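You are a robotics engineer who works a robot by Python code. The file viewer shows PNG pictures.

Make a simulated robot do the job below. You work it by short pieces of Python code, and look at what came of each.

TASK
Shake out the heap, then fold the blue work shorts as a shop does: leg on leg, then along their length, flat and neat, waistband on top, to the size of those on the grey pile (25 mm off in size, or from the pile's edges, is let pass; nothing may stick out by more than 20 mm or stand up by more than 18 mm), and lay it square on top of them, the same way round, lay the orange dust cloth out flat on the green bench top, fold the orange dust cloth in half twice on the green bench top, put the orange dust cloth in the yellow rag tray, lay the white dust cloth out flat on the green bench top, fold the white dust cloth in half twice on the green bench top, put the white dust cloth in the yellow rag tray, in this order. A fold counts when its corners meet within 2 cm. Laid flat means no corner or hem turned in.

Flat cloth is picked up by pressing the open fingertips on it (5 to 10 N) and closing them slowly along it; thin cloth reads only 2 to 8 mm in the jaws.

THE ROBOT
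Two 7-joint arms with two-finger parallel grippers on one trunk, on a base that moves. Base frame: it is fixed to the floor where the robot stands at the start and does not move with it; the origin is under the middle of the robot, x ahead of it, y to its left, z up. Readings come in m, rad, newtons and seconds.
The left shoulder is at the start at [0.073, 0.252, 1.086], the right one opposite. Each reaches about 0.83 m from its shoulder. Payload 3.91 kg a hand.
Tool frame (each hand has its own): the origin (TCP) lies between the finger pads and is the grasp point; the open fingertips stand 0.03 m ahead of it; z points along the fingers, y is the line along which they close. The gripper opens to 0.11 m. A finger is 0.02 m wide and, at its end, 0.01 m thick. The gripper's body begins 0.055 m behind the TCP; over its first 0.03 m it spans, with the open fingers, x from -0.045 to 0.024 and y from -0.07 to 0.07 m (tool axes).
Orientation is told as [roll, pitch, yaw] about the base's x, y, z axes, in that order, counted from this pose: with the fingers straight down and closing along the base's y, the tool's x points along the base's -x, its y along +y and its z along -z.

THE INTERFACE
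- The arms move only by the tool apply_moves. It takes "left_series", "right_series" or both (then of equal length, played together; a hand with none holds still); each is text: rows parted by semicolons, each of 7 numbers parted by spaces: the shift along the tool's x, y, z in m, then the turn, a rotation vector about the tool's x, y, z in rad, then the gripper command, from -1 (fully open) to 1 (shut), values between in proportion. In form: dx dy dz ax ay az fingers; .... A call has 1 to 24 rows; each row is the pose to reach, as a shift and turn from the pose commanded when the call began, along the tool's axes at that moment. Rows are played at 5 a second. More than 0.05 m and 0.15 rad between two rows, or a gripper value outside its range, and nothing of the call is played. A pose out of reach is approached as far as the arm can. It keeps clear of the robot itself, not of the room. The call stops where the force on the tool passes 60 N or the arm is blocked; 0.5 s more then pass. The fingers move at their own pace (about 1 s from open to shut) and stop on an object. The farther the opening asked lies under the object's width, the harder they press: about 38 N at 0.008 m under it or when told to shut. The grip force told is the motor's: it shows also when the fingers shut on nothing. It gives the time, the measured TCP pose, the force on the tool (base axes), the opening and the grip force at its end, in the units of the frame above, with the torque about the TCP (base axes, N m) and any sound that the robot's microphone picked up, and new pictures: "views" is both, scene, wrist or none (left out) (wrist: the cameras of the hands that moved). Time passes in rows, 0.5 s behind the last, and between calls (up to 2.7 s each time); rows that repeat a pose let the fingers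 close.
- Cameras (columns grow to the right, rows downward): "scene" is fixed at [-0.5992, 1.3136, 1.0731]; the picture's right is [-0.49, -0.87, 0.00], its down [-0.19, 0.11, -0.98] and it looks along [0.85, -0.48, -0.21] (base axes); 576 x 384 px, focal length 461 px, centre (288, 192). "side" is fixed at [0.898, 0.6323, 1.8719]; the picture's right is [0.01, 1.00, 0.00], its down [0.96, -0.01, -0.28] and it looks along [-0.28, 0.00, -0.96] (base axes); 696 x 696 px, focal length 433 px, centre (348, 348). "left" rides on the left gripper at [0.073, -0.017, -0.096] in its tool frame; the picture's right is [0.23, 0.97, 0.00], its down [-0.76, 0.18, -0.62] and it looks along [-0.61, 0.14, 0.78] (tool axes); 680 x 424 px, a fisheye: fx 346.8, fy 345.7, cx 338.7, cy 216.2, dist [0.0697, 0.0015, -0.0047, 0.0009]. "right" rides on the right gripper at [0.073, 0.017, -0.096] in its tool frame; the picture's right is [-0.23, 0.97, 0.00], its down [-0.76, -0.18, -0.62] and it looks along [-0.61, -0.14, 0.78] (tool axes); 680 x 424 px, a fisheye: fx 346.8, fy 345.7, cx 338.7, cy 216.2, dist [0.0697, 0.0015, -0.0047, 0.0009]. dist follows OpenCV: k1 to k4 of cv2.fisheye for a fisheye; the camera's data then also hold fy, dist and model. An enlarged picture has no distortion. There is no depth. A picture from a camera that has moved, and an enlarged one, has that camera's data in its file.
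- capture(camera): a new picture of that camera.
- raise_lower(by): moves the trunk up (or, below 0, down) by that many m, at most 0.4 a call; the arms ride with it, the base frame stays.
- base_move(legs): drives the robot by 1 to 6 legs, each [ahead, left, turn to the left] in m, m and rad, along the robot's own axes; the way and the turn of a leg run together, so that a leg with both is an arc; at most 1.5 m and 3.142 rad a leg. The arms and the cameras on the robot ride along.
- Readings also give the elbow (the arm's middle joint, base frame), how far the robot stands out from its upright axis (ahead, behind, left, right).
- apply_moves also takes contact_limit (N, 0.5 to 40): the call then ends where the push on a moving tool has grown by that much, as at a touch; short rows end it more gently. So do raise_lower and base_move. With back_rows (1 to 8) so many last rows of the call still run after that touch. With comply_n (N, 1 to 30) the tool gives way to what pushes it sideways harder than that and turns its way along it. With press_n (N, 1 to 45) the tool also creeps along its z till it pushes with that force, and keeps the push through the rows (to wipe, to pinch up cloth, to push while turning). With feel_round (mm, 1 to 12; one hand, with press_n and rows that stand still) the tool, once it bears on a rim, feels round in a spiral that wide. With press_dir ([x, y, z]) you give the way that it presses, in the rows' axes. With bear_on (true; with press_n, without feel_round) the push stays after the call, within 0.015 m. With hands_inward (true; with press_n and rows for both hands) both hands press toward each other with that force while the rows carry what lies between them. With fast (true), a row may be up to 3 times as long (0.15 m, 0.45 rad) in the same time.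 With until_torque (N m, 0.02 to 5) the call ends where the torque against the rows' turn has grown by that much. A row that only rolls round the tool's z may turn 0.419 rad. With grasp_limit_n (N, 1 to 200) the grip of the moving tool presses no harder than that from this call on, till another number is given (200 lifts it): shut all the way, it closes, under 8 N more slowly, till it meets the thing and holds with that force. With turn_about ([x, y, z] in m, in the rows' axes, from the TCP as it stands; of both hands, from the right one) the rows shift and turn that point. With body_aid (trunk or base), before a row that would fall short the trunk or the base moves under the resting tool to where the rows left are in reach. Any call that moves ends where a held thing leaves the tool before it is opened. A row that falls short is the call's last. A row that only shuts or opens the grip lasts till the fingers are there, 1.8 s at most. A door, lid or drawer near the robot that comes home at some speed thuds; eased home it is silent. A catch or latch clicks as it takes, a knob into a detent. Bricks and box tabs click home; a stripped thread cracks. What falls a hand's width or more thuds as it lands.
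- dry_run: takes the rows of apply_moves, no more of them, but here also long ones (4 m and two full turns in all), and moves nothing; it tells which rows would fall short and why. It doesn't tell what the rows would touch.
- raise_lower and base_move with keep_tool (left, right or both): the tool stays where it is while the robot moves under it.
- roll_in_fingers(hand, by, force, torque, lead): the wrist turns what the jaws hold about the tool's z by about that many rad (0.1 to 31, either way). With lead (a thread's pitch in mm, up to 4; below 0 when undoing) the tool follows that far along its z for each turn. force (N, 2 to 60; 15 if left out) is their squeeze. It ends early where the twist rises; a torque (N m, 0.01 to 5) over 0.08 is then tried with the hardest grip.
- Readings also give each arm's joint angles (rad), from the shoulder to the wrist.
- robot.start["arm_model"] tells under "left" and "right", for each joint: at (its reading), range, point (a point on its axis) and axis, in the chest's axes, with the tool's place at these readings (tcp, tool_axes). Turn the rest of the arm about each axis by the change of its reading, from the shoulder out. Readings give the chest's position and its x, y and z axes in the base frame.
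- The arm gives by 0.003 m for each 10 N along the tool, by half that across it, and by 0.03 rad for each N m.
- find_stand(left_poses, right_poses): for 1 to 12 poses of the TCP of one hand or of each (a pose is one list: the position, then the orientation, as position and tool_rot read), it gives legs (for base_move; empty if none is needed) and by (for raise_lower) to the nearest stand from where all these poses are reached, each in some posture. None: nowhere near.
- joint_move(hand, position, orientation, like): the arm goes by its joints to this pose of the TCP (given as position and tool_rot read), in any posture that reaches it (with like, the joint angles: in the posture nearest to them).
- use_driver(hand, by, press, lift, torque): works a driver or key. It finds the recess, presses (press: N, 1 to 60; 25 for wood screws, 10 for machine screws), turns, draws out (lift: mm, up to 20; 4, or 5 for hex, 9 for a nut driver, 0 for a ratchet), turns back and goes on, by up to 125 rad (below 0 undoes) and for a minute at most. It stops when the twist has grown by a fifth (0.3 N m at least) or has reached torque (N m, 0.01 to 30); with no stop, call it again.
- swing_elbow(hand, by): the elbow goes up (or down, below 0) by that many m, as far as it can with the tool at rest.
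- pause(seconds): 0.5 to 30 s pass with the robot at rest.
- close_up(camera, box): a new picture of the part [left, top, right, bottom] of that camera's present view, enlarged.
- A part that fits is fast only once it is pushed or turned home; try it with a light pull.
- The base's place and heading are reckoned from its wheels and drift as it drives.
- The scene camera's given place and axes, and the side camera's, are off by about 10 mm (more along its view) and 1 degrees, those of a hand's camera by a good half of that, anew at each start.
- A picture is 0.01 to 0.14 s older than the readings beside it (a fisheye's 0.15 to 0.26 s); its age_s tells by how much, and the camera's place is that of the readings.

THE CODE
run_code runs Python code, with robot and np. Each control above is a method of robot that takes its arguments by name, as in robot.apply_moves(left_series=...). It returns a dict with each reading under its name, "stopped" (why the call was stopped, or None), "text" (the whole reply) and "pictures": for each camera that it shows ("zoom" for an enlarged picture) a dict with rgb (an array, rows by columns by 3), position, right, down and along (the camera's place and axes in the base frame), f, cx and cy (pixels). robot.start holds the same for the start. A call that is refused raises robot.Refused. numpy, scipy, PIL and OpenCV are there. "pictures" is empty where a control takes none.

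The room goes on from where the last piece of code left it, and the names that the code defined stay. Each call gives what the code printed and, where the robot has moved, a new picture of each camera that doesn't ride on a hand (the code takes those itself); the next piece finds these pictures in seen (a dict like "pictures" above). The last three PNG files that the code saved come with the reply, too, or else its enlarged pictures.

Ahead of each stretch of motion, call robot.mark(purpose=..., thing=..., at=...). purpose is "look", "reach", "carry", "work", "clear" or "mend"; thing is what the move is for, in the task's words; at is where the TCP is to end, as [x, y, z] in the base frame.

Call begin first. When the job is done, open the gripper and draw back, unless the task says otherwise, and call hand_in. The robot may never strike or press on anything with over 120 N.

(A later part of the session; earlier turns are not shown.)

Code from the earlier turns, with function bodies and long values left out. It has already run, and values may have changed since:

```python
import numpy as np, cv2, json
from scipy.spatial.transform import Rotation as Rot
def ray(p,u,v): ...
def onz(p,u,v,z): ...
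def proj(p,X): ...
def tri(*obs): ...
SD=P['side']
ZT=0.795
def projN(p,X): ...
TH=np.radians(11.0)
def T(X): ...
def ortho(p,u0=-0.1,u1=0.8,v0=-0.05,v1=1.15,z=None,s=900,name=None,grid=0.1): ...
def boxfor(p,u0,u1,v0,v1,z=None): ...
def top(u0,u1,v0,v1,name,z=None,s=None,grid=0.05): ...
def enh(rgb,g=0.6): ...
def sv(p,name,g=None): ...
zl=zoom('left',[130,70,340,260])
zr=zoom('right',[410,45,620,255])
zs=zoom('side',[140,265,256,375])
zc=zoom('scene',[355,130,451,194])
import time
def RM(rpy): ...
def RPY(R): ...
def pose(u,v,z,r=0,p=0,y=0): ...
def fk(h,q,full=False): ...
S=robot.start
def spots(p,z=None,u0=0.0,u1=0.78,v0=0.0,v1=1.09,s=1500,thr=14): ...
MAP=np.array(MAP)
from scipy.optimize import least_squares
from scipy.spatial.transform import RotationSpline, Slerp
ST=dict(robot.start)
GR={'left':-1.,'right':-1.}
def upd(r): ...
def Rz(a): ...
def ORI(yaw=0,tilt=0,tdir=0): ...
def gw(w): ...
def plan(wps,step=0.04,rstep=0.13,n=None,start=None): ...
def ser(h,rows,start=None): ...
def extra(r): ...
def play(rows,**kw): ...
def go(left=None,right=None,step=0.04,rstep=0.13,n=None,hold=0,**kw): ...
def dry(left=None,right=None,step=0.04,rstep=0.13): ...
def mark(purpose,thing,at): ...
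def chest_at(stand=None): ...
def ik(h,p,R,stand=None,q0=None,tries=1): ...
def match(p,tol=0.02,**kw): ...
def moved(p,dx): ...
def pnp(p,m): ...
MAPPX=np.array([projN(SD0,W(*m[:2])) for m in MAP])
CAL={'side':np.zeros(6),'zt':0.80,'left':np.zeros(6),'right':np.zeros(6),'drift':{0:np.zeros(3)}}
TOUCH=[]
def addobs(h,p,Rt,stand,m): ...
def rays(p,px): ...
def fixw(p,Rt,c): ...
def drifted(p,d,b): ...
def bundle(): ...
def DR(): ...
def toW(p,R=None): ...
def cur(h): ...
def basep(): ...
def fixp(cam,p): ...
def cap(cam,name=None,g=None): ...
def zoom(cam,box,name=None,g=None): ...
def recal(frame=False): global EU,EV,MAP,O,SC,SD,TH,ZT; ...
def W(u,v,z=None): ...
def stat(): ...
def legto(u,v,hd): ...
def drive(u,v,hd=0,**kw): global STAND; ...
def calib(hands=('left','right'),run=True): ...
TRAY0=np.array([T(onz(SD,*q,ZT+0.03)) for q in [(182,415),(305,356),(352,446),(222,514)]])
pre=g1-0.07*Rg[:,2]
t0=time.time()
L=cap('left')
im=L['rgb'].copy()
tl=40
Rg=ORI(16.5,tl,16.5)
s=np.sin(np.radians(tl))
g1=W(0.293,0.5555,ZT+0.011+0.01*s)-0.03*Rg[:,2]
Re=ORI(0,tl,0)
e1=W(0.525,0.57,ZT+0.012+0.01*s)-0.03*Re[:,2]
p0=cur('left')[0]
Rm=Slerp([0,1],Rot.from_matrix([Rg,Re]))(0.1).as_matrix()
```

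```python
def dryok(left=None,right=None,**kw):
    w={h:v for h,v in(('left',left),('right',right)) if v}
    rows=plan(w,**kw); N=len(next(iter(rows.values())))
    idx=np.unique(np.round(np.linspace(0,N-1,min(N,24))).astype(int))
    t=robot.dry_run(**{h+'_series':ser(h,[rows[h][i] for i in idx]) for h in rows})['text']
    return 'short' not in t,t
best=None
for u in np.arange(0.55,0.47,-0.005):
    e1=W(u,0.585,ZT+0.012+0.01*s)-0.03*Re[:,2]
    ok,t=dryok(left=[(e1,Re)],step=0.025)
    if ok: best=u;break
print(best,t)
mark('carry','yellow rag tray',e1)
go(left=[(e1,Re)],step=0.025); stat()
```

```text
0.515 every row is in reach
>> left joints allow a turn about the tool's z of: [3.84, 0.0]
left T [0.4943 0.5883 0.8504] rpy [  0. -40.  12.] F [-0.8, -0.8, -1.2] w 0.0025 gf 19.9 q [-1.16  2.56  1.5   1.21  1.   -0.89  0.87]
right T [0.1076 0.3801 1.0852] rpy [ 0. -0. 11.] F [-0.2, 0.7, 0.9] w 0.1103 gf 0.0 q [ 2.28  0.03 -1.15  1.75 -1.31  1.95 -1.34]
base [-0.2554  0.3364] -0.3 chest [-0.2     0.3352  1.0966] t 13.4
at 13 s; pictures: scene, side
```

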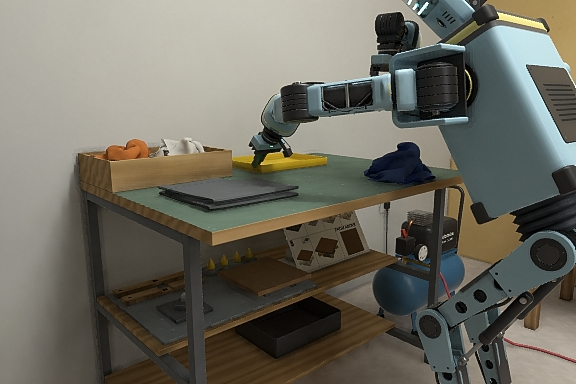

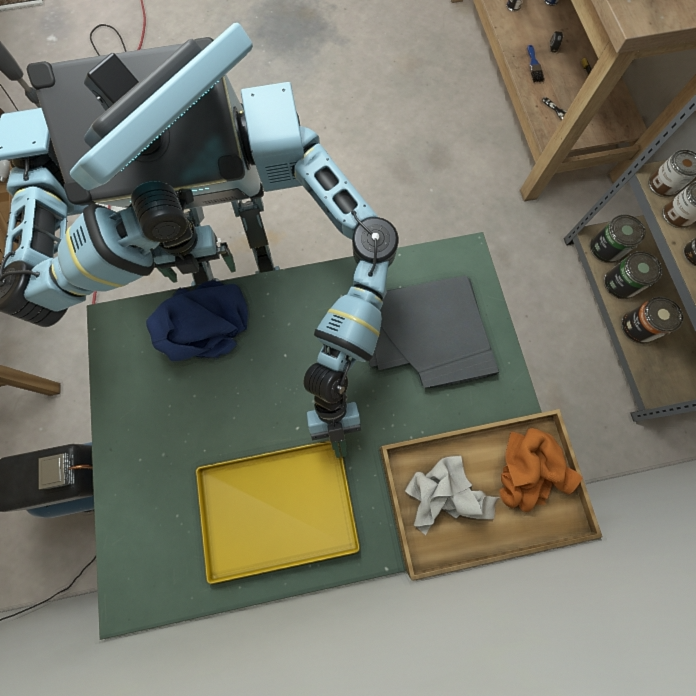

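```python
p0,R_=cur('left')
pe=W(0.22,0.68,1.06)
wp=[(None,None,gw(0.03)),(p0+np.array([0,0,0.05])-0.04*R_[:,2],None,gw(0.035)),(pe,ORI(0,30,0),gw(0.06))]
print(dryok(left=wp))
mark('clear','yellow rag tray',pe)
rows=plan({'left':wp[1:]}); rows['left']=[(p0,R_,gw(0.03))]*2+[(p,R,min(g,gw(0.03))) for p,R,g in rows['left']]
play(rows,grasp_limit_n=200); stat()
zl_=fixw(zl,RM(S['left_tool_rot']),CAL['left']); zr_=fixw(zr,RM(S['right_tool_rot']),CAL['right']); zs_=moved(zs,CAL['side'])
for nm,a,b,c in[('arch2 corner',(188,152),(160,226),(238,153)),('arch1',(378,144),(345,134),(425,111)),('leg tip',(570,513),(543,417),(585,398))]:
    X,e=tri((zl_,*a),(zr_,*b),(zs_,*c)); print(nm,T(X),np.round(e,4),projN(zc,X)*1.7)
ortho(zl_,-0.03,0.25,0.12,0.45,z=0.835,s=2600,name='a.png',grid=0.05);ortho(zr_,-0.03,0.25,0.12,0.45,z=0.835,s=2600,name='b.png',grid=0.05);
```

```text
(True, 'every row is in reach')
>> left joints allow a turn about the tool's z of: [3.84, -2.094]
left T [0.2203 0.6785 1.0578] rpy [ -0. -31.  12.] F [-0.2, 0.7, 0.9] w 0.0595 gf 0.1 q [-0.52  1.84  1.48  2.19  1.5  -1.48  0.9 ]
right T [0.1072 0.3801 1.0855] rpy [ 0. -0. 11.] F [0.2, -0.2, -0.3] w 0.1103 gf 0.1 q [ 2.28  0.03 -1.15  1.74 -1.31  1.95 -1.34]
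base [-0.2555  0.3364] -0.3 chest [-0.1998  0.3364  1.0943] t 16.7
arch2 corner [0.0026 0.2468 0.8192] [0.0012 0.002  0.0028] [853.2771 431.3456]
arch1 [-0.0022  0.3251  0.8166] [0.0052 0.0023 0.0072] [725.1218 471.3874]
leg tip [0.157  0.3904 0.8475] [0.0004 0.0004 0.0002] [173.9555 330.9892]
at 17 s; pictures: scene, side, a.png, b.png
```

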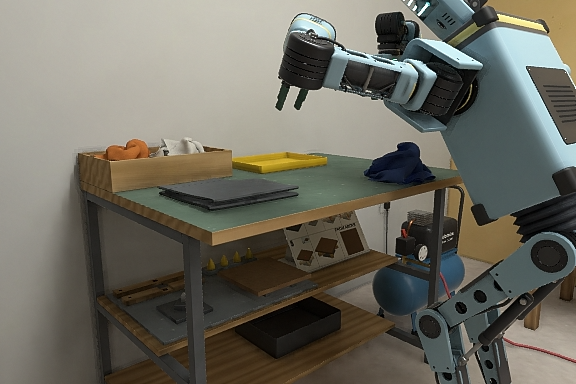

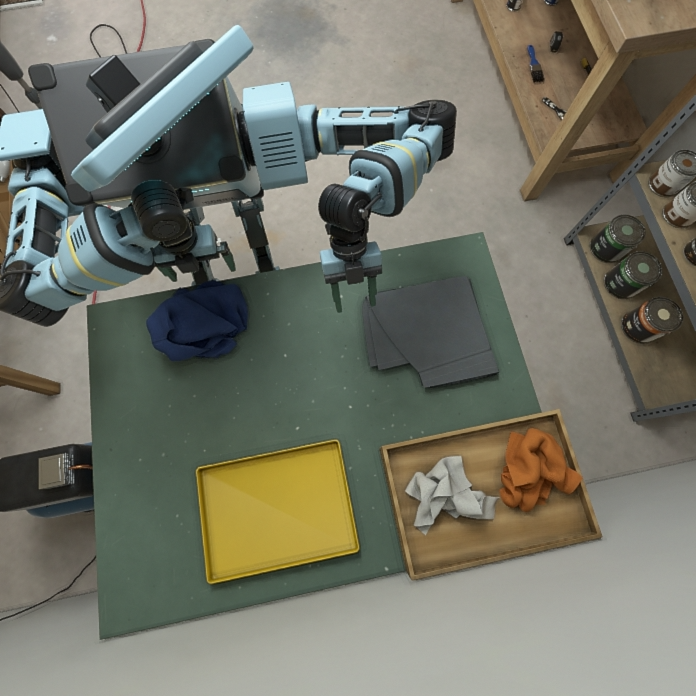

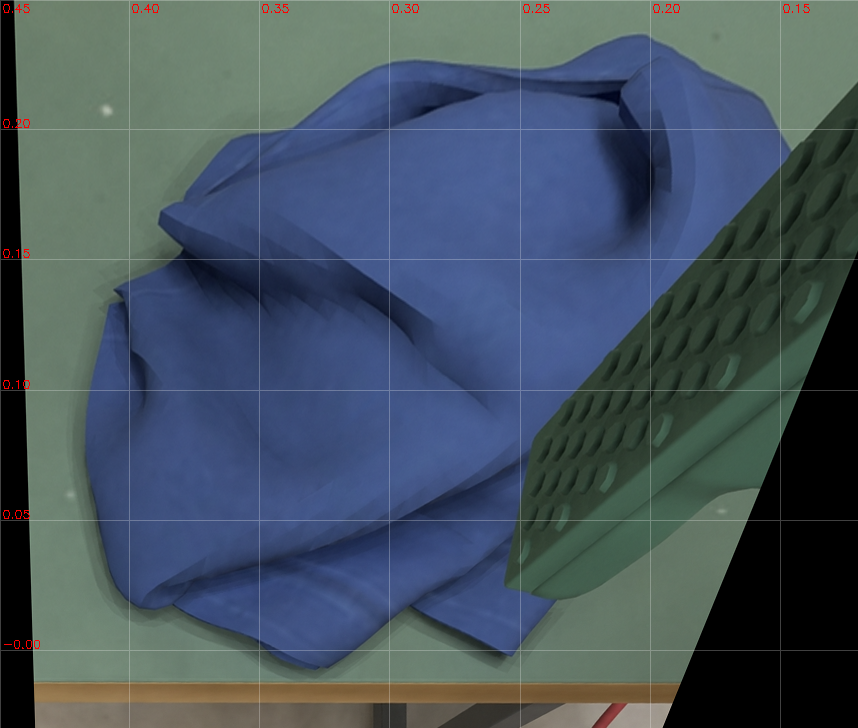

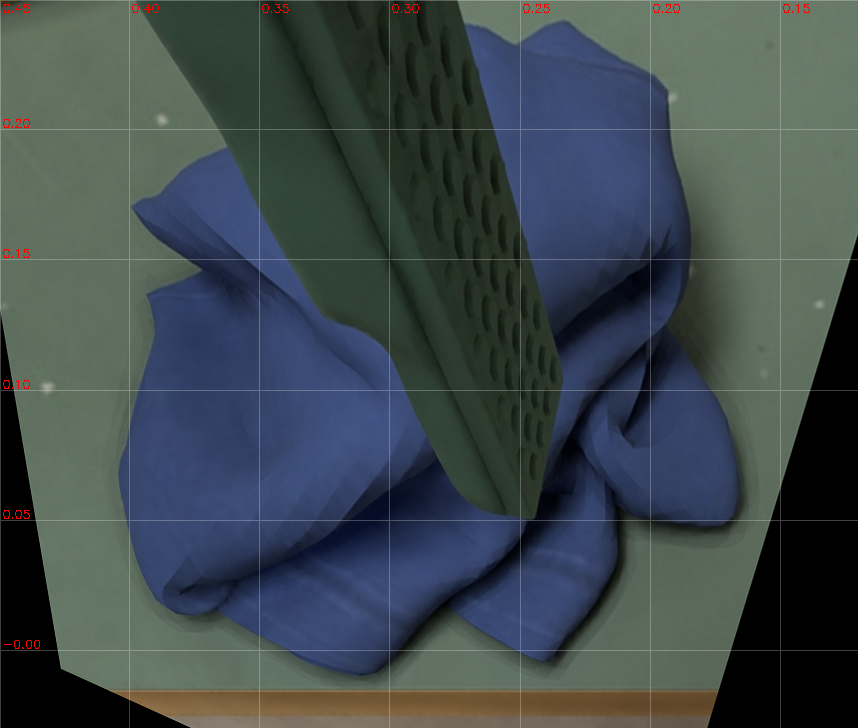

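```python
g=W(0.020,0.249,ZT+0.03)
mark('reach','blue work shorts',g)
drive(-0.42,0.34,0); calib()
Rg=ORI(-30,0,0); pre=W(0.020,0.249,ZT+0.10)
wp=[(W(0.0,0.28,1.0),None,gw(0.08)),(pre,Rg,gw(0.055))]
wp[0]=(wp[0][0],ORI(-15),wp[0][2])
ok,t=dryok(right=wp+[(g,)]); print(t)
if ok:
    go(right=wp); stat(); calib(('right',))
    p=cap('right'); im=enh(p['rgb'],0.6).copy()
    for sgn in(-1,1):
        for dx in(-.01,.01): cv2.circle(im,tuple(int(x) for x in projN(p,W(0.020,0.249,ZT+0.008)+sgn*0.0275*Rg[:,1]+dx*Rg[:,0])),3,(255,0,0),1)
    sv(cv2.resize(im,None,fx=1.6,fy=1.6,interpolation=cv2.INTER_CUBIC),'a.png')
```

```text
left spots 40 matched 20 shift [0.0035 0.0016]
right spots 25 matched 14 shift [-0.0004  0.0029]
rms 0.37 side [-0.0039 -0.0032  0.0079 -0.0013 -0.0056  0.0045] zt 0.8041 +- 0.0029 
L [-0.0038  0.0117  0.0018  0.0088 -0.0046  0.0039] R [ 0.0011 -0.0027  0.0023  0.0008 -0.0051 -0.0015] 
drift [ 0.003   0.0051 -0.0082] +- [0.001  0.002  0.0021]
every row is in reach
>> right joints allow a turn about the tool's z of: [4.189, -1.745]
left T [0.0586 0.6832 1.0577] rpy [ -0. -30.  12.] F [-0.3, 0.3, 0.9] w 0.0595 gf 0.0 q [-0.52  1.84  1.48  2.19  1.5  -1.48  0.9 ]
right T [0.0207 0.2468 0.9046] rpy [ -0.  -0. -18.] F [0.0, 0.6, -0.6] w 0.0547 gf 0.0 q [ 2.18  0.52 -1.62  1.99 -1.52  1.54 -1.15]
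base [-0.4181  0.3377] -0.2 chest [-0.3575  0.3392  1.093 ] t 21.0
right spots 3 matched 2 shift [-0.0075 -0.0008]
rms 0.37 side [-0.0039 -0.0032  0.0079 -0.0013 -0.0056  0.0045] zt 0.8041 +- 0.0029 
L [-0.0038  0.0117  0.0018  0.0088 -0.0046  0.0039] R [ 0.0011 -0.0027  0.0023  0.0008 -0.0051 -0.0015] 
drift [ 0.003   0.0051 -0.0082] +- [0.001  0.002  0.0021]
at 21 s; pictures: scene, side, a.png
```

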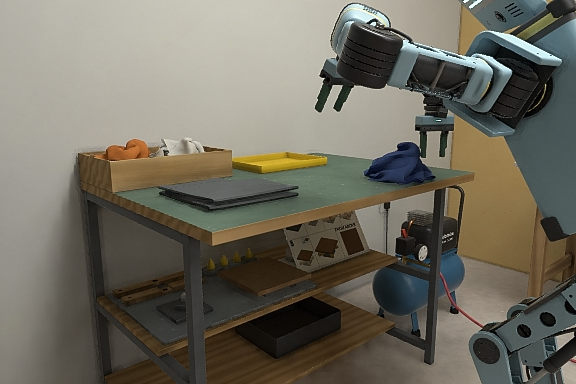

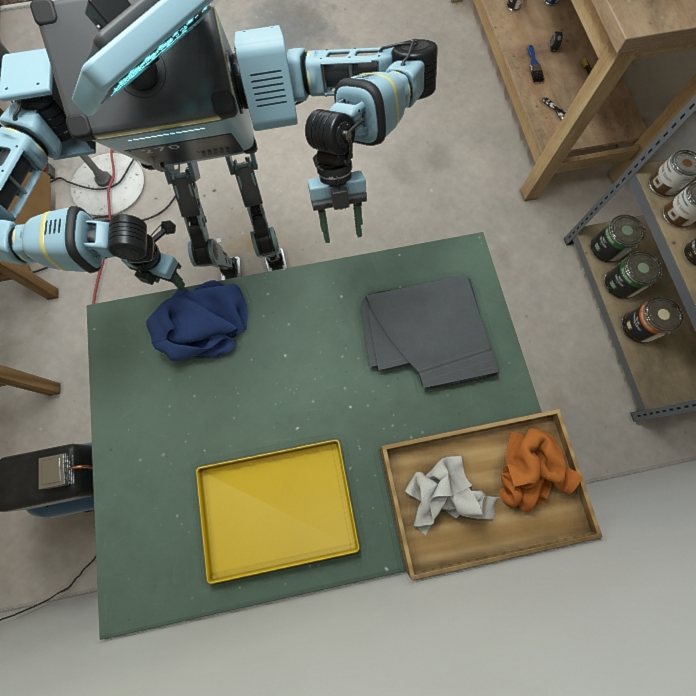

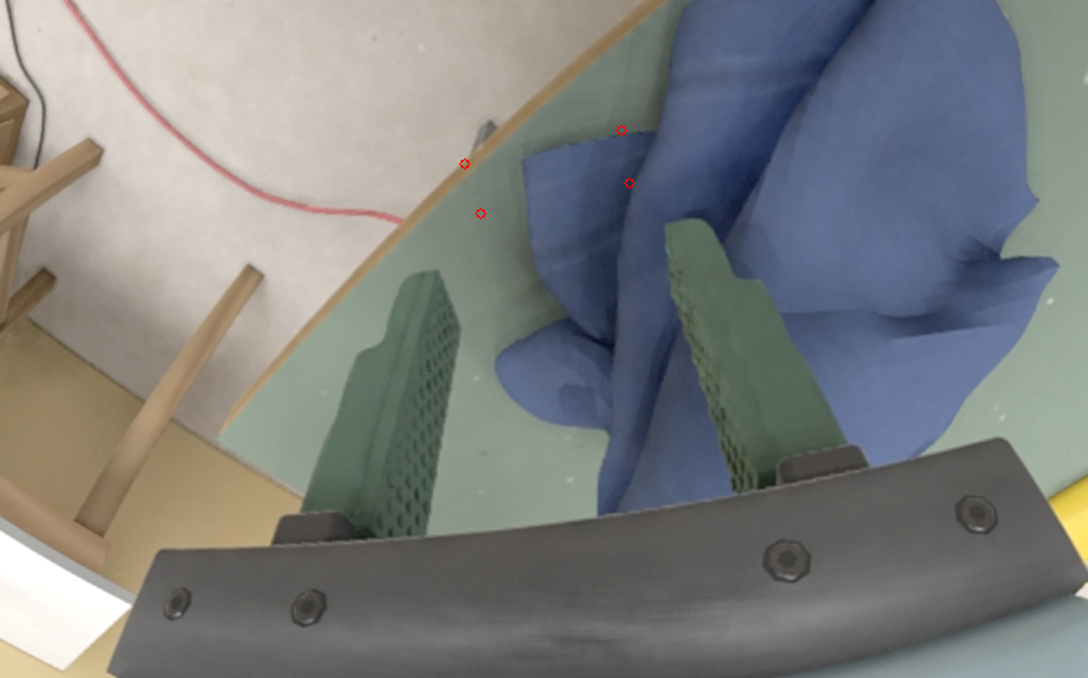

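```python
Rg=cur('right')[1]; c=W(0.020,0.249,0)-0.004*Rg[:,1]-0.004*Rg[:,0]
Rg=ORI(-30)
go(right=[(c+[0,0,ZT+0.05],Rg,gw(0.048))])
r=go(right=[(c+[0,0,ZT+0.018],Rg)],contact_limit=5,step=0.01); stat()
print(cur('right')[0][2]-0.03)
p=cap('right','a.png',0.6)
```

```text
>> right joints allow a turn about the tool's z of: [4.189, -1.745]
>> right joints allow a turn about the tool's z of: [4.189, -1.745] | stopped in row 4 (right hand): the force on the tool changed by as much as was asked; the commanded pose now lies on the row's line, as far along as the tool got
STOPPED stopped in row 4 (right hand): the force on the tool changed by as much as was asked; the commanded pose now lies on the row's line, as far along as the tool got
left T [0.0583 0.6832 1.0577] rpy [ -0. -30.  12.] F [0.4, 0.4, 0.0] w 0.0595 gf 0.0 q [-0.52  1.84  1.48  2.19  1.5  -1.48  0.9 ]
right T [0.0229 0.2441 0.836 ] rpy [  1.   0. -18.] F [-0.2, -0.5, 2.8] w 0.048 gf 0.1 q [ 2.06  0.54 -1.69  1.99 -1.67  1.45 -1.16]
base [-0.4181  0.3377] -0.2 chest [-0.3578  0.3392  1.093 ] t 23.5
0.8059999999999999
at 24 s; pictures: scene, side, a.png
```

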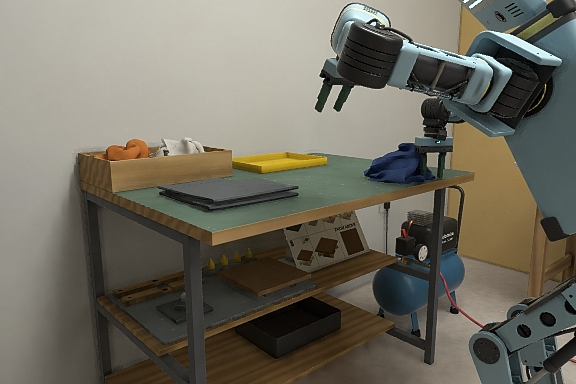

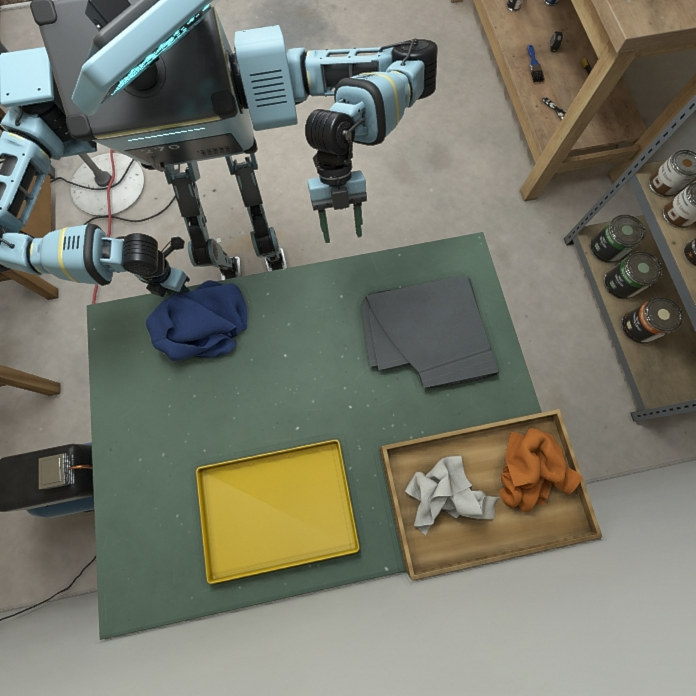

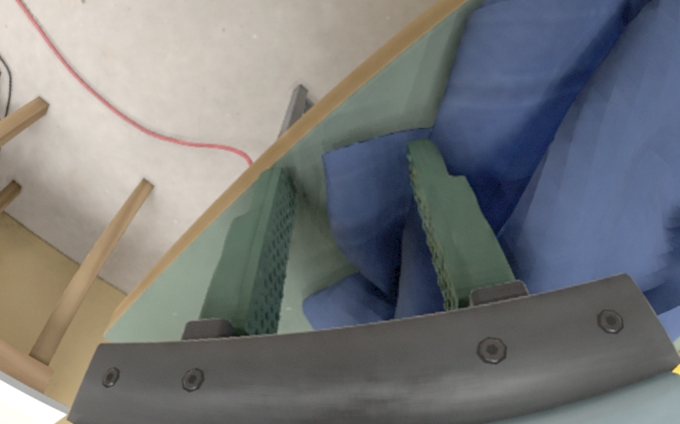

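```python
def pinch(hands,press=6,n=6,**kw):
    rows={}
    for h in hands:
        p,R=cur(h); rows[h]=[(p,R,g) for g in list(np.linspace(GR[h],1,n+1)[1:])+[1.]]
    return play(rows,press_n=press,**kw)
pinch(['right'],5); stat()
p,R=cur('right')
mark('work','blue work shorts',W(0.08,0.22,1.40))
go(right=[(W(0.02,0.235,0.96),R)]); stat()
cap('right','a.png',0.6); zoom('scene',[340,90,490,200],'b.png',0.6);
```

```text
>> right joints allow a turn about the tool's z of: [4.189, -1.745]
left T [0.0584 0.6832 1.0577] rpy [ -0. -30.  12.] F [-0.1, 0.6, 0.3] w 0.0595 gf 0.0 q [-0.52  1.84  1.48  2.19  1.5  -1.48  0.9 ]
right T [0.0228 0.245  0.8331] rpy [ -0.  -0. -18.] F [0.5, -0.2, 5.1] w 0.0073 gf 34.0 q [ 2.06  0.52 -1.7   1.98 -1.68  1.45 -1.16]
base [-0.4181  0.3377] -0.2 chest [-0.3578  0.3392  1.093 ] t 26.0
>> right joints allow a turn about the tool's z of: [4.189, -1.745]
left T [0.0586 0.6832 1.0577] rpy [ -0. -30.  12.] F [-0.6, 0.1, -0.7] w 0.0595 gf 0.0 q [-0.52  1.84  1.48  2.19  1.5  -1.49  0.9 ]
right T [0.0188 0.2332 0.9559] rpy [ -0.  -0. -18.] F [0.0, 0.7, -0.9] w 0.0031 gf 18.5 q [ 2.26  0.57 -1.54  2.01 -1.42  1.62 -1.18]
base [-0.4181  0.3377] -0.2 chest [-0.3595  0.3401  1.0915] t 28.0
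at 28 s; pictures: scene, side, a.png, b.png
```

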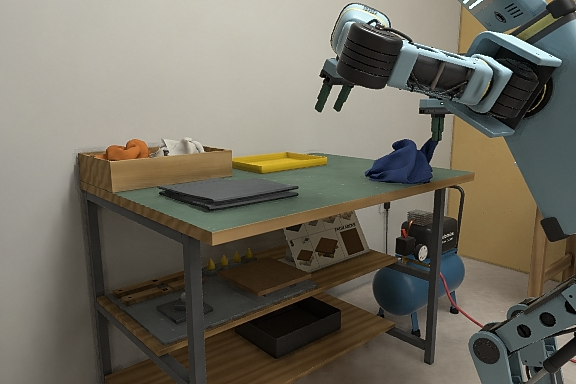

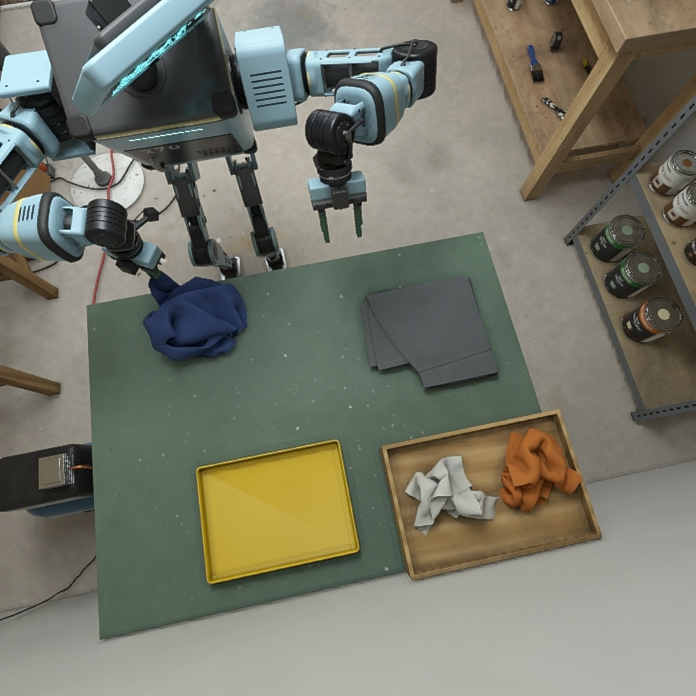

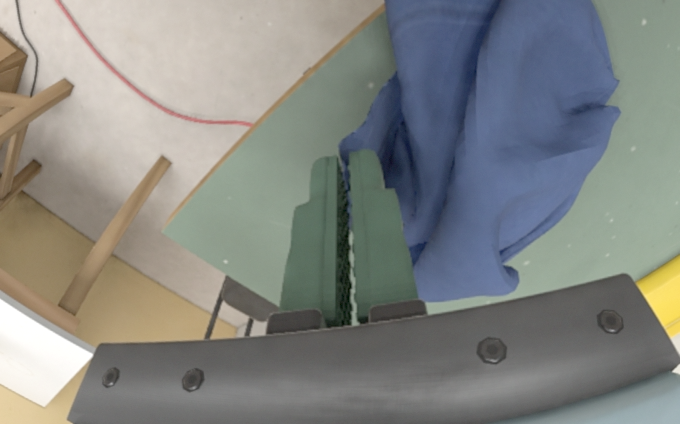

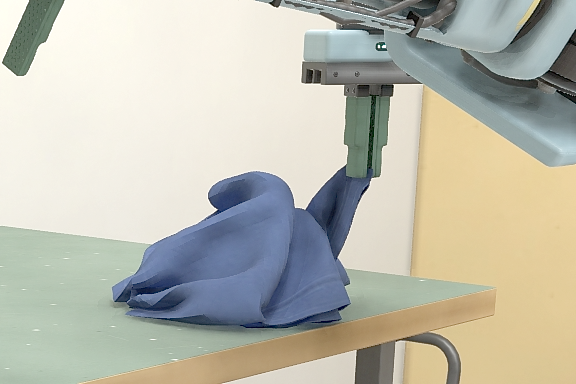

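```python
TOUCH.append(0.8025); bundle(); recal()
wp=[(W(0.08,0.22,1.15),ORI(-20,25,0)),(W(0.17,0.24,1.44),ORI(0,70,0))]
ok,t=dryok(right=wp); print(t)
if ok:
    mark('work','blue work shorts',wp[-1][0])
    t0=time.time(); go(right=wp,step=0.035); print(time.time()-t0); stat()
    zoom('scene',[260,0,480,200],'b.png',0.6);cap('left','a.png',0.6)
```

```text
rms 0.37 side [-0.0037 -0.0022  0.0084 -0.0012 -0.0054  0.0049] zt 0.8027 +- 0.0009 
L [-0.0027  0.012   0.0025  0.0087 -0.0048  0.0035] R [ 0.0018 -0.0028  0.003   0.0008 -0.005  -0.0019] 
drift [ 0.0028  0.0057 -0.0082] +- [0.0009 0.0016 0.0021]
every row is in reach
>> right joints allow a turn about the tool's z of: [5.585, -0.698]
20.075531482696533
left T [0.0584 0.6838 1.0577] rpy [  0. -30.  12.] F [0.3, 0.4, -0.3] w 0.0595 gf 0.1 q [-0.52  1.84  1.48  2.19  1.5  -1.48  0.9 ]
right T [0.1701 0.2366 1.4427] rpy [  1. -70.  11.] F [-0.5, -0.4, -2.1] w 0.0031 gf 18.2 q [ 2.82  0.28 -1.22  1.21 -2.09  1.57 -2.29]
base [-0.4182  0.3384] -0.2 chest [-0.3599  0.3399  1.0938] t 31.6
at 33 s; pictures: scene, side, b.png, a.png
```

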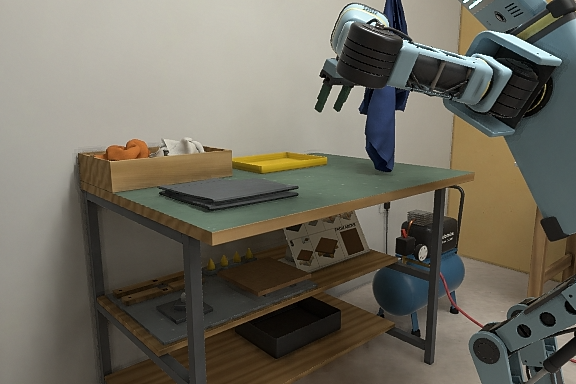

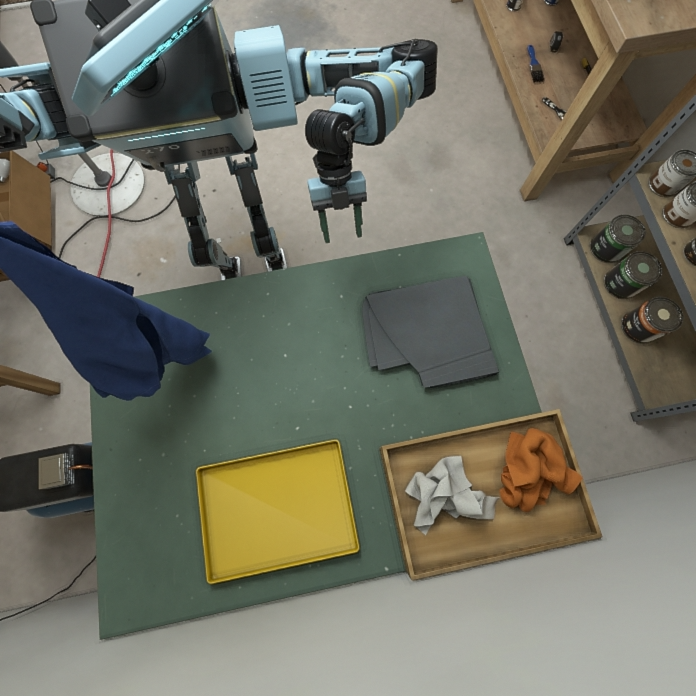

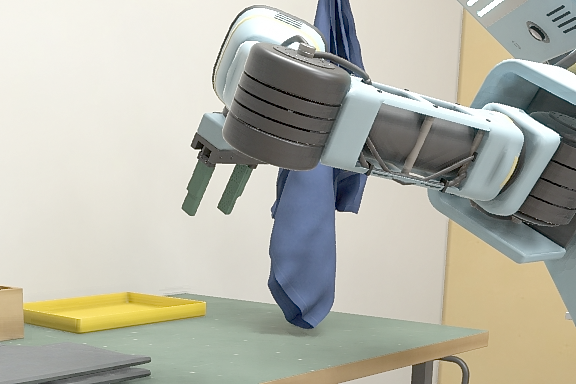

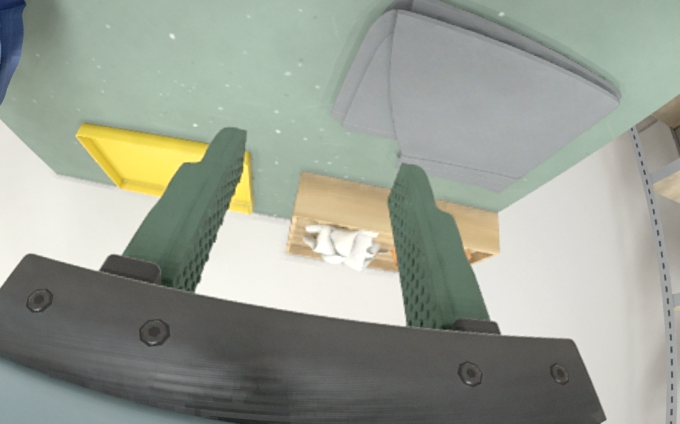

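```python
pr=cap('right'); sv(cv2.resize(enh(pr['rgb'],0.5),None,fx=1.5,fy=1.5,interpolation=cv2.INTER_CUBIC),'a.png')
zs=zoom('side',[0,200,220,420]); sv((255*np.clip(zs['rgb']/150.,0,1)**0.7).astype(np.uint8),'b.png')
zc=zoom('scene',[330,0,450,180]); sv(cv2.resize((255*np.clip(zc['rgb']/150.,0,1)**0.7).astype(np.uint8),None,fx=1.8,fy=1.8,interpolation=cv2.INTER_CUBIC),'c.png')
```

```text
at 38 s; pictures: a.png, b.png, c.png
```

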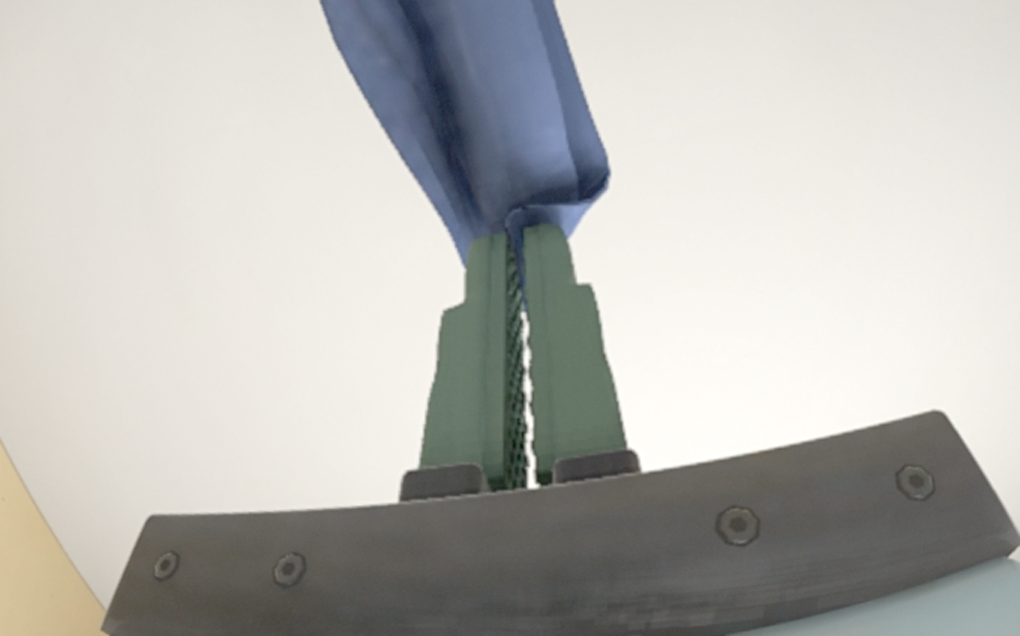

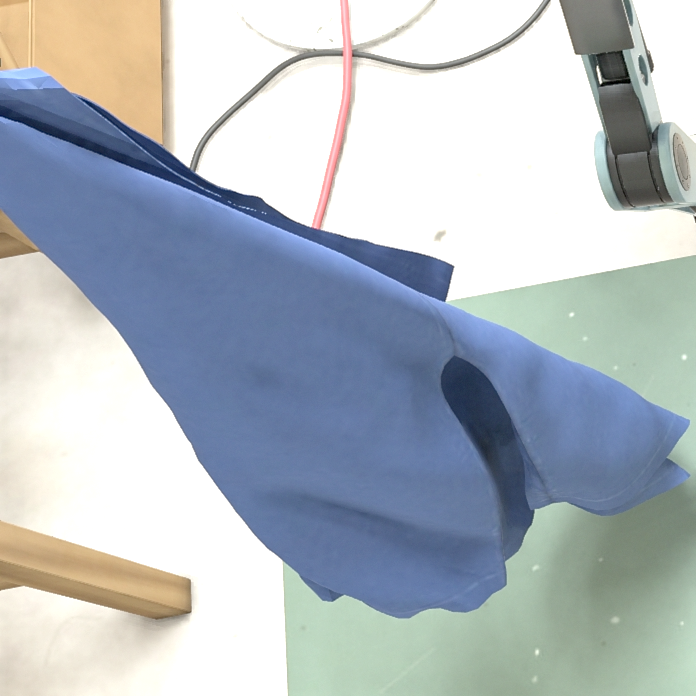

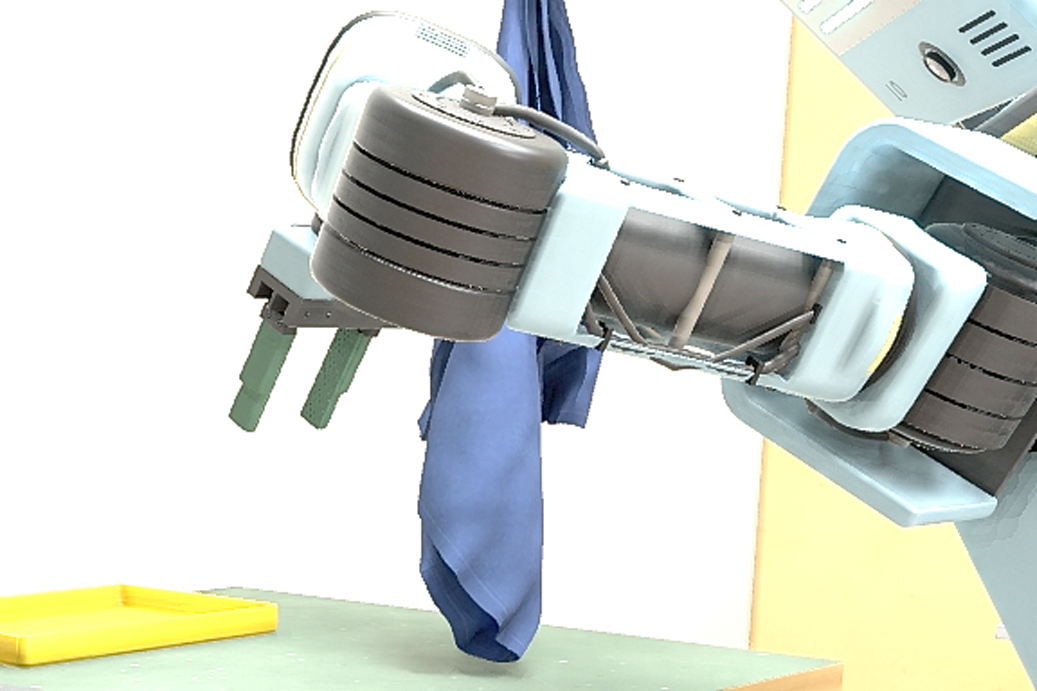

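```python
# calibrate scene camera with bench corners, tray corners, box corners
pts=[];pxs=[]
zq=zoom('scene',[190,215,238,247],'a.png'); zq2=zoom('scene',[450,156,498,188],'b.png'); zq3=zoom('scene',[225,135,345,215],'c.png')
X,e=tri((zs,453,266),(zc,585/1.8,427/1.8)); print(T(X),e)
```

```text
[0.1044 0.2579 1.0201] [0.020770391910548934, 0.020770391910548955]
at 40 s; pictures: a.png, b.png, c.png
```

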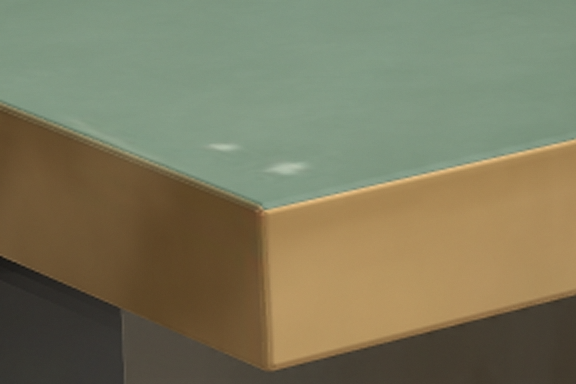

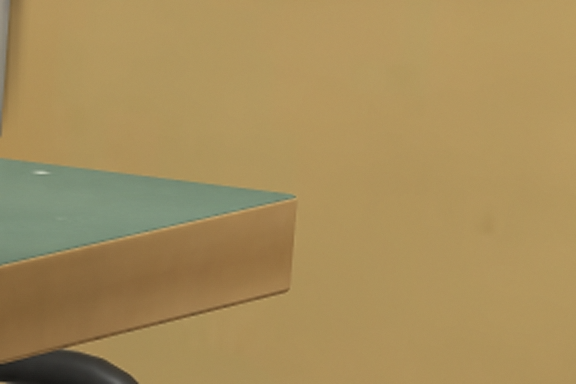

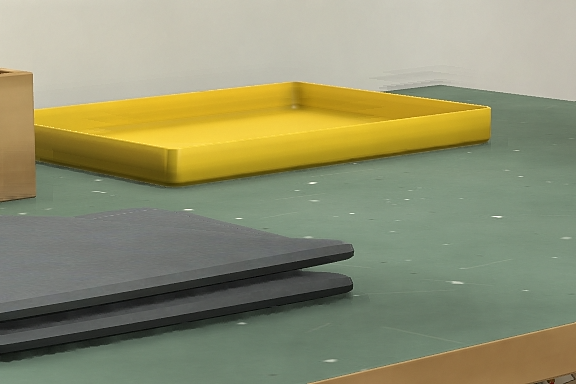

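```python
def near(u,v): return int(np.argmin(np.linalg.norm(MAP[:,:2]-[u,v],axis=1)))
SCOBS=[(zq,(286,168),MAPPX[near(0.018,1.07)]),(zq,(222,147),MAPPX[near(0.036,1.07)]),(zq2,(41,172),MAPPX[near(0.069,0.016)]),(zq3,(456,283),MAPPX[near(0.11,0.665)]),(zq3,(330,360),MAPPX[near(0.02,0.845)]),(zq3,(497,217),MAPPX[near(0.24,0.495)]),(zq3,(441,85),np.array([100,638.]))]
def scene_cal():
    def f(x):
        r=[x/np.array([.008,.008,.008,.015,.015,.015])]
        for z,uv,sp in SCOBS: r.append((projN(moved(z,x),onz(SD,*sp,ZT))-uv)/z['f']*461/0.4)
        return np.concatenate(r)
    s=least_squares(f,np.zeros(6)); print(s.x,np.round(s.fun[6:],1)); CAL['scene']=s.x
scene_cal(); recal()
def bright(p,k=150,g=0.7,s=1):
    im=(255*np.clip(p['rgb']/float(k),0,1)**g).astype(np.uint8)
    return im if s==1 else cv2.resize(im,None,fx=s,fy=s,interpolation=cv2.INTER_CUBIC)
zs=zoom('side',[0,200,220,420]); sv(bright(zs),'b.png')
zc=zoom('scene',[330,0,450,180]); sv(bright(zc,s=1.8),'c.png')
```

```text
[ 0.0039  0.0126 -0.0025 -0.0017 -0.0111 -0.0132] [-0.2 -0.1  0.2  0.   0.  -0.  -0.  -0.2 -0.4  0.4  0.1 -0.1  0.4 -0. ]
at 40 s; pictures: b.png, c.png
```

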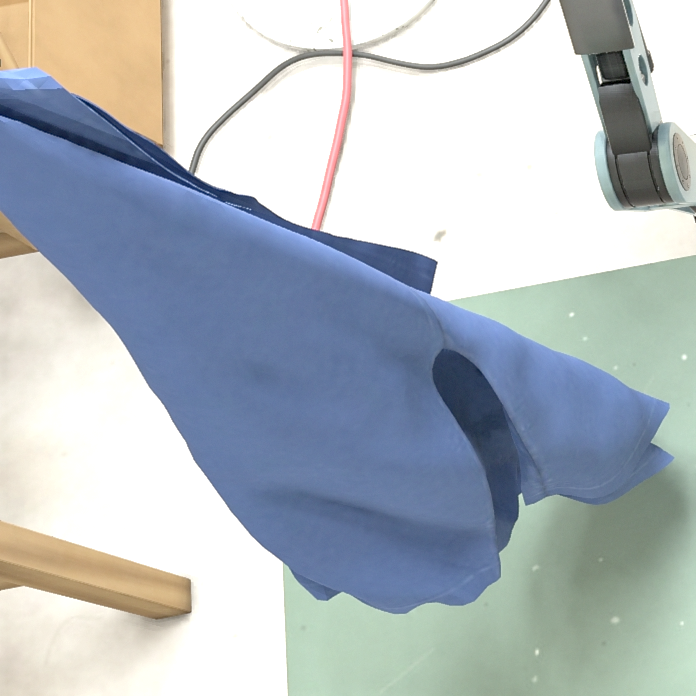

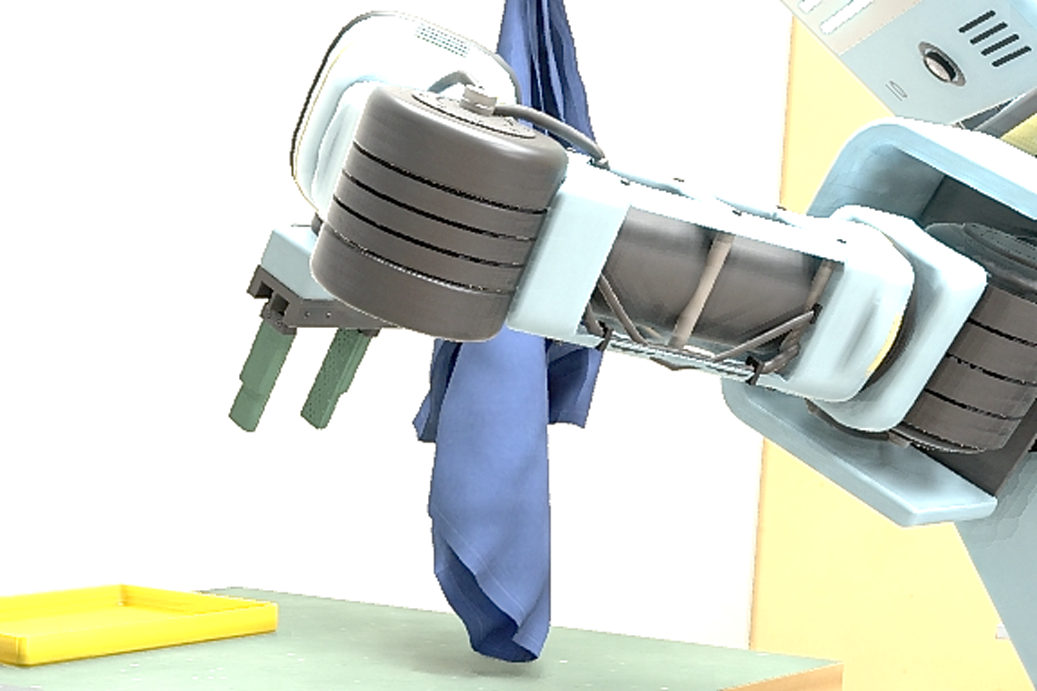

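```python
X,e=tri((zs,437,261),(zc,585/1.8,427/1.8)); print(T(X),e)
X2,e=tri((zs,430,292),(zc,548/1.8,422/1.8)); print(T(X2),e)
def LOOK(az,el,roll=0):
    """fingers point to bench azimuth az (0=+U,90=+V), elevation el; camera below at roll 0"""
    return ORI(az,90+el,az)@Rot.from_euler('z',np.radians(roll)).as_matrix()
qn=[0.6,0.8,-0.6,2.0,0,0,0]
for az in(0,-20,-40,-60):
  for el in(0,25):
    R=LOOK(az,el); g=X+np.array([0,0,0.015])-0.01*R[:,2]
    print(az,el,ik('left',g,R,q0=qn,tries=1),ik('left',g-0.1*R[:,2],R,q0=qn,tries=1))
```

```text
[0.1019 0.2499 1.0303] [0.018206137461676708, 0.018206137461676725]
[0.1325 0.2513 1.0372] [0.024210825695175655, 0.024210825695175676]
0 0 (np.float64(0.0), array([ 1.04, -0.36, -0.92,  1.9 , -0.96, -1.33,  0.65]), array([-0.1868,  0.4486,  0.8261])) (np.float64(0.0), array([ 0.92, -0.36, -1.16,  2.1 , -1.13, -1.52,  0.6 ]), array([-0.2255,  0.4449,  0.8074]))
0 25 (np.float64(0.0), array([ 0.93, -0.27, -0.94,  1.79, -1.46, -0.93,  1.07]), array([-0.2109,  0.4779,  0.7994])) (np.float64(0.0), array([ 0.43, -0.36, -0.94,  1.92,  1.19,  0.67, -1.92]), array([-0.3636,  0.447 ,  0.7807]))
-20 0 (np.float64(0.0), array([ 0.88, -0.36, -0.73,  2.07, -0.52, -1.05,  0.25]), array([-0.2251,  0.4519,  0.8041])) (np.float64(0.0), array([ 0.6 , -0.36, -0.89,  2.39, -0.64, -1.12,  0.1 ]), array([-0.3102,  0.4482,  0.7821]))
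-20 25 (np.float64(0.0), array([ 0.69, -0.36, -0.67,  1.94, -0.9 , -0.32,  0.54]), array([-0.2798,  0.4529,  0.7854])) (np.float64(0.0), array([ 0.26, -0.36, -0.69,  2.17, -0.49, -0.1 , -0.04]), array([-0.4096,  0.4514,  0.7845]))
-40 0 (np.float64(0.0), array([ 1.08, -0.06, -0.71,  2.12,  0.06, -1.  ,  0.27]), array([-0.1577,  0.5501,  0.8117])) (np.float64(0.001), array([ 0.96,  0.09, -0.7 ,  2.47,  0.07, -1.15,  0.3 ]), array([-0.193 ,  0.6001,  0.788 ]))
-40 25 (np.float64(0.0), array([ 0.86, -0.11, -0.66,  1.98, -0.01, -0.29,  0.13]), array([-0.2226,  0.5329,  0.7788])) (np.float64(0.0), array([ 0.61,  0.08, -0.66,  2.23,  0.  , -0.23,  0.11]), array([-0.3028,  0.5955,  0.7526]))
-60 0 (np.float64(0.0), array([ 1.34,  0.26, -0.82,  2.03,  0.64, -0.69,  0.25]), array([-0.1009,  0.6551,  0.8694])) (np.float64(0.0), array([ 1.25,  0.57, -0.75,  2.32,  0.73, -0.66,  0.34]), array([-0.1426,  0.7504,  0.8768]))
-60 25 (np.float64(0.0), array([ 1.17,  0.23, -0.86,  1.9 ,  0.37, -0.08,  0.33]), array([-0.1382,  0.643 ,  0.8298])) (np.float64(0.0), array([ 0.99,  0.49, -0.82,  2.11,  0.35,  0.03,  0.37]), array([-0.1998,  0.7255,  0.8179]))
at 40 s; pictures: none, as the robot has not moved
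```

```python
def chest_at(stand=None):
    Cp,CR=toW(ST['chest position'],np.array(ST['chest axes']).T)
    if stand is None: return Cp,CR
    b=basep(); Q=Rz(stand[2]+np.degrees(TH-b[2])); B=W(stand[0],stand[1],0)
    return B+Q@(Cp-np.array([b[0],b[1],0])),Q@CR
def toO(p,R):
    d=DR(); B=np.r_[ST['robot x, y, heading'][:2],0]; Q=Rot.from_euler('z',-d[2]).as_matrix()
    return B+Q@(np.array(p)-B-np.r_[d[:2],0]),Q@R
def jmove(h,p,R,like=None):
    po,Ro=toO(p,R); kw={} if like is None else {'like':[float(x) for x in like]}
    r=upd(robot.joint_move(hand=h,position=[float(x) for x in po],orientation=[float(x) for x in RPY(Ro)],**kw)); extra(r); return r
for z in(1.0,1.05,1.1,1.15): q=onz(zs,437,261,z); print(T(q),projN(zc,q)*1.8)
pl=W(0.03,0.46,1.03); Rl=LOOK(-55,-15)
e,q1,el=ik('left',pl,Rl,q0=[1.2,0.8,-0.9,2.1,0.7,-0.8,0.4]); print(e,q1,el)
Cp,CR=chest_at(); q0=np.array(ST['left_joint angles'])
for a in np.linspace(0,1,6):
    p_,R_,pts,_=fk('left',q0+a*(q1-q0),True); print(T(Cp+CR@p_),T(Cp+CR@pts[3]))
```

```text
[0.0673 0.2239 1.    ] [654.4009 451.0179]
[0.0948 0.2452 1.05  ] [615.2657 391.2082]
[0.1223 0.2665 1.1   ] [575.925  331.0844]
[0.1497 0.2878 1.15  ] [536.3771 270.6439]
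0.0 [ 1.32  1.05 -0.7   2.47  1.03 -0.69  0.41] [-0.1987  0.8716  0.9707]
[0.0581 0.6835 1.0575] [-0.2368  0.904   1.1387]
[0.0533 0.7255 1.0427] [-0.2895  0.9194  1.123 ]
[0.0525 0.7275 1.0167] [-0.318   0.9251  1.078 ]
[0.0608 0.676  0.9976] [-0.3099  0.9189  1.0228]
[0.0626 0.5777 1.0035] [-0.2656  0.9003  0.9804]
[0.0307 0.459  1.0295] [-0.1976  0.8708  0.9701]
at 40 s; pictures: none, as the robot has not moved
```

```python
pl=W(0.05,0.44,1.04); Rl=LOOK(-55,-15)
e,q1,el=ik('left',pl,Rl,q0=[1.2,0.8,-0.9,2.1,0.7,-0.8,0.4])
mark('reach','blue work shorts',W(0.10,0.26,1.07))
jmove('left',pl,Rl,q1); stat()
pL=cap('left'); sv(bright(pL,200,0.6,1.5),'a.png')
zs=zoom('side',[0,200,220,420]); sv(bright(zs),'b.png')
zc=zoom('scene',[330,0,450,180]); sv(bright(zc,s=1.8),'c.png')
```

```text
left T [0.051  0.4379 1.0386] rpy [ -1. -75. -43.] F [0.2, -0.7, 0.5] w 0.0595 gf 0.0 q [ 1.84  1.09 -1.25  2.4   0.87 -0.52  0.7 ]
right T [0.1711 0.2356 1.4413] rpy [  1. -70.  10.] F [-0.3, 0.2, -3.3] w 0.0031 gf 17.7 q [ 2.8   0.28 -1.2   1.23 -2.12  1.58 -2.29]
base [-0.4182  0.3384] -0.2 chest [-0.3599  0.3401  1.0946] t 45.9
at 46 s; pictures: scene, side, a.png, b.png, c.png
```

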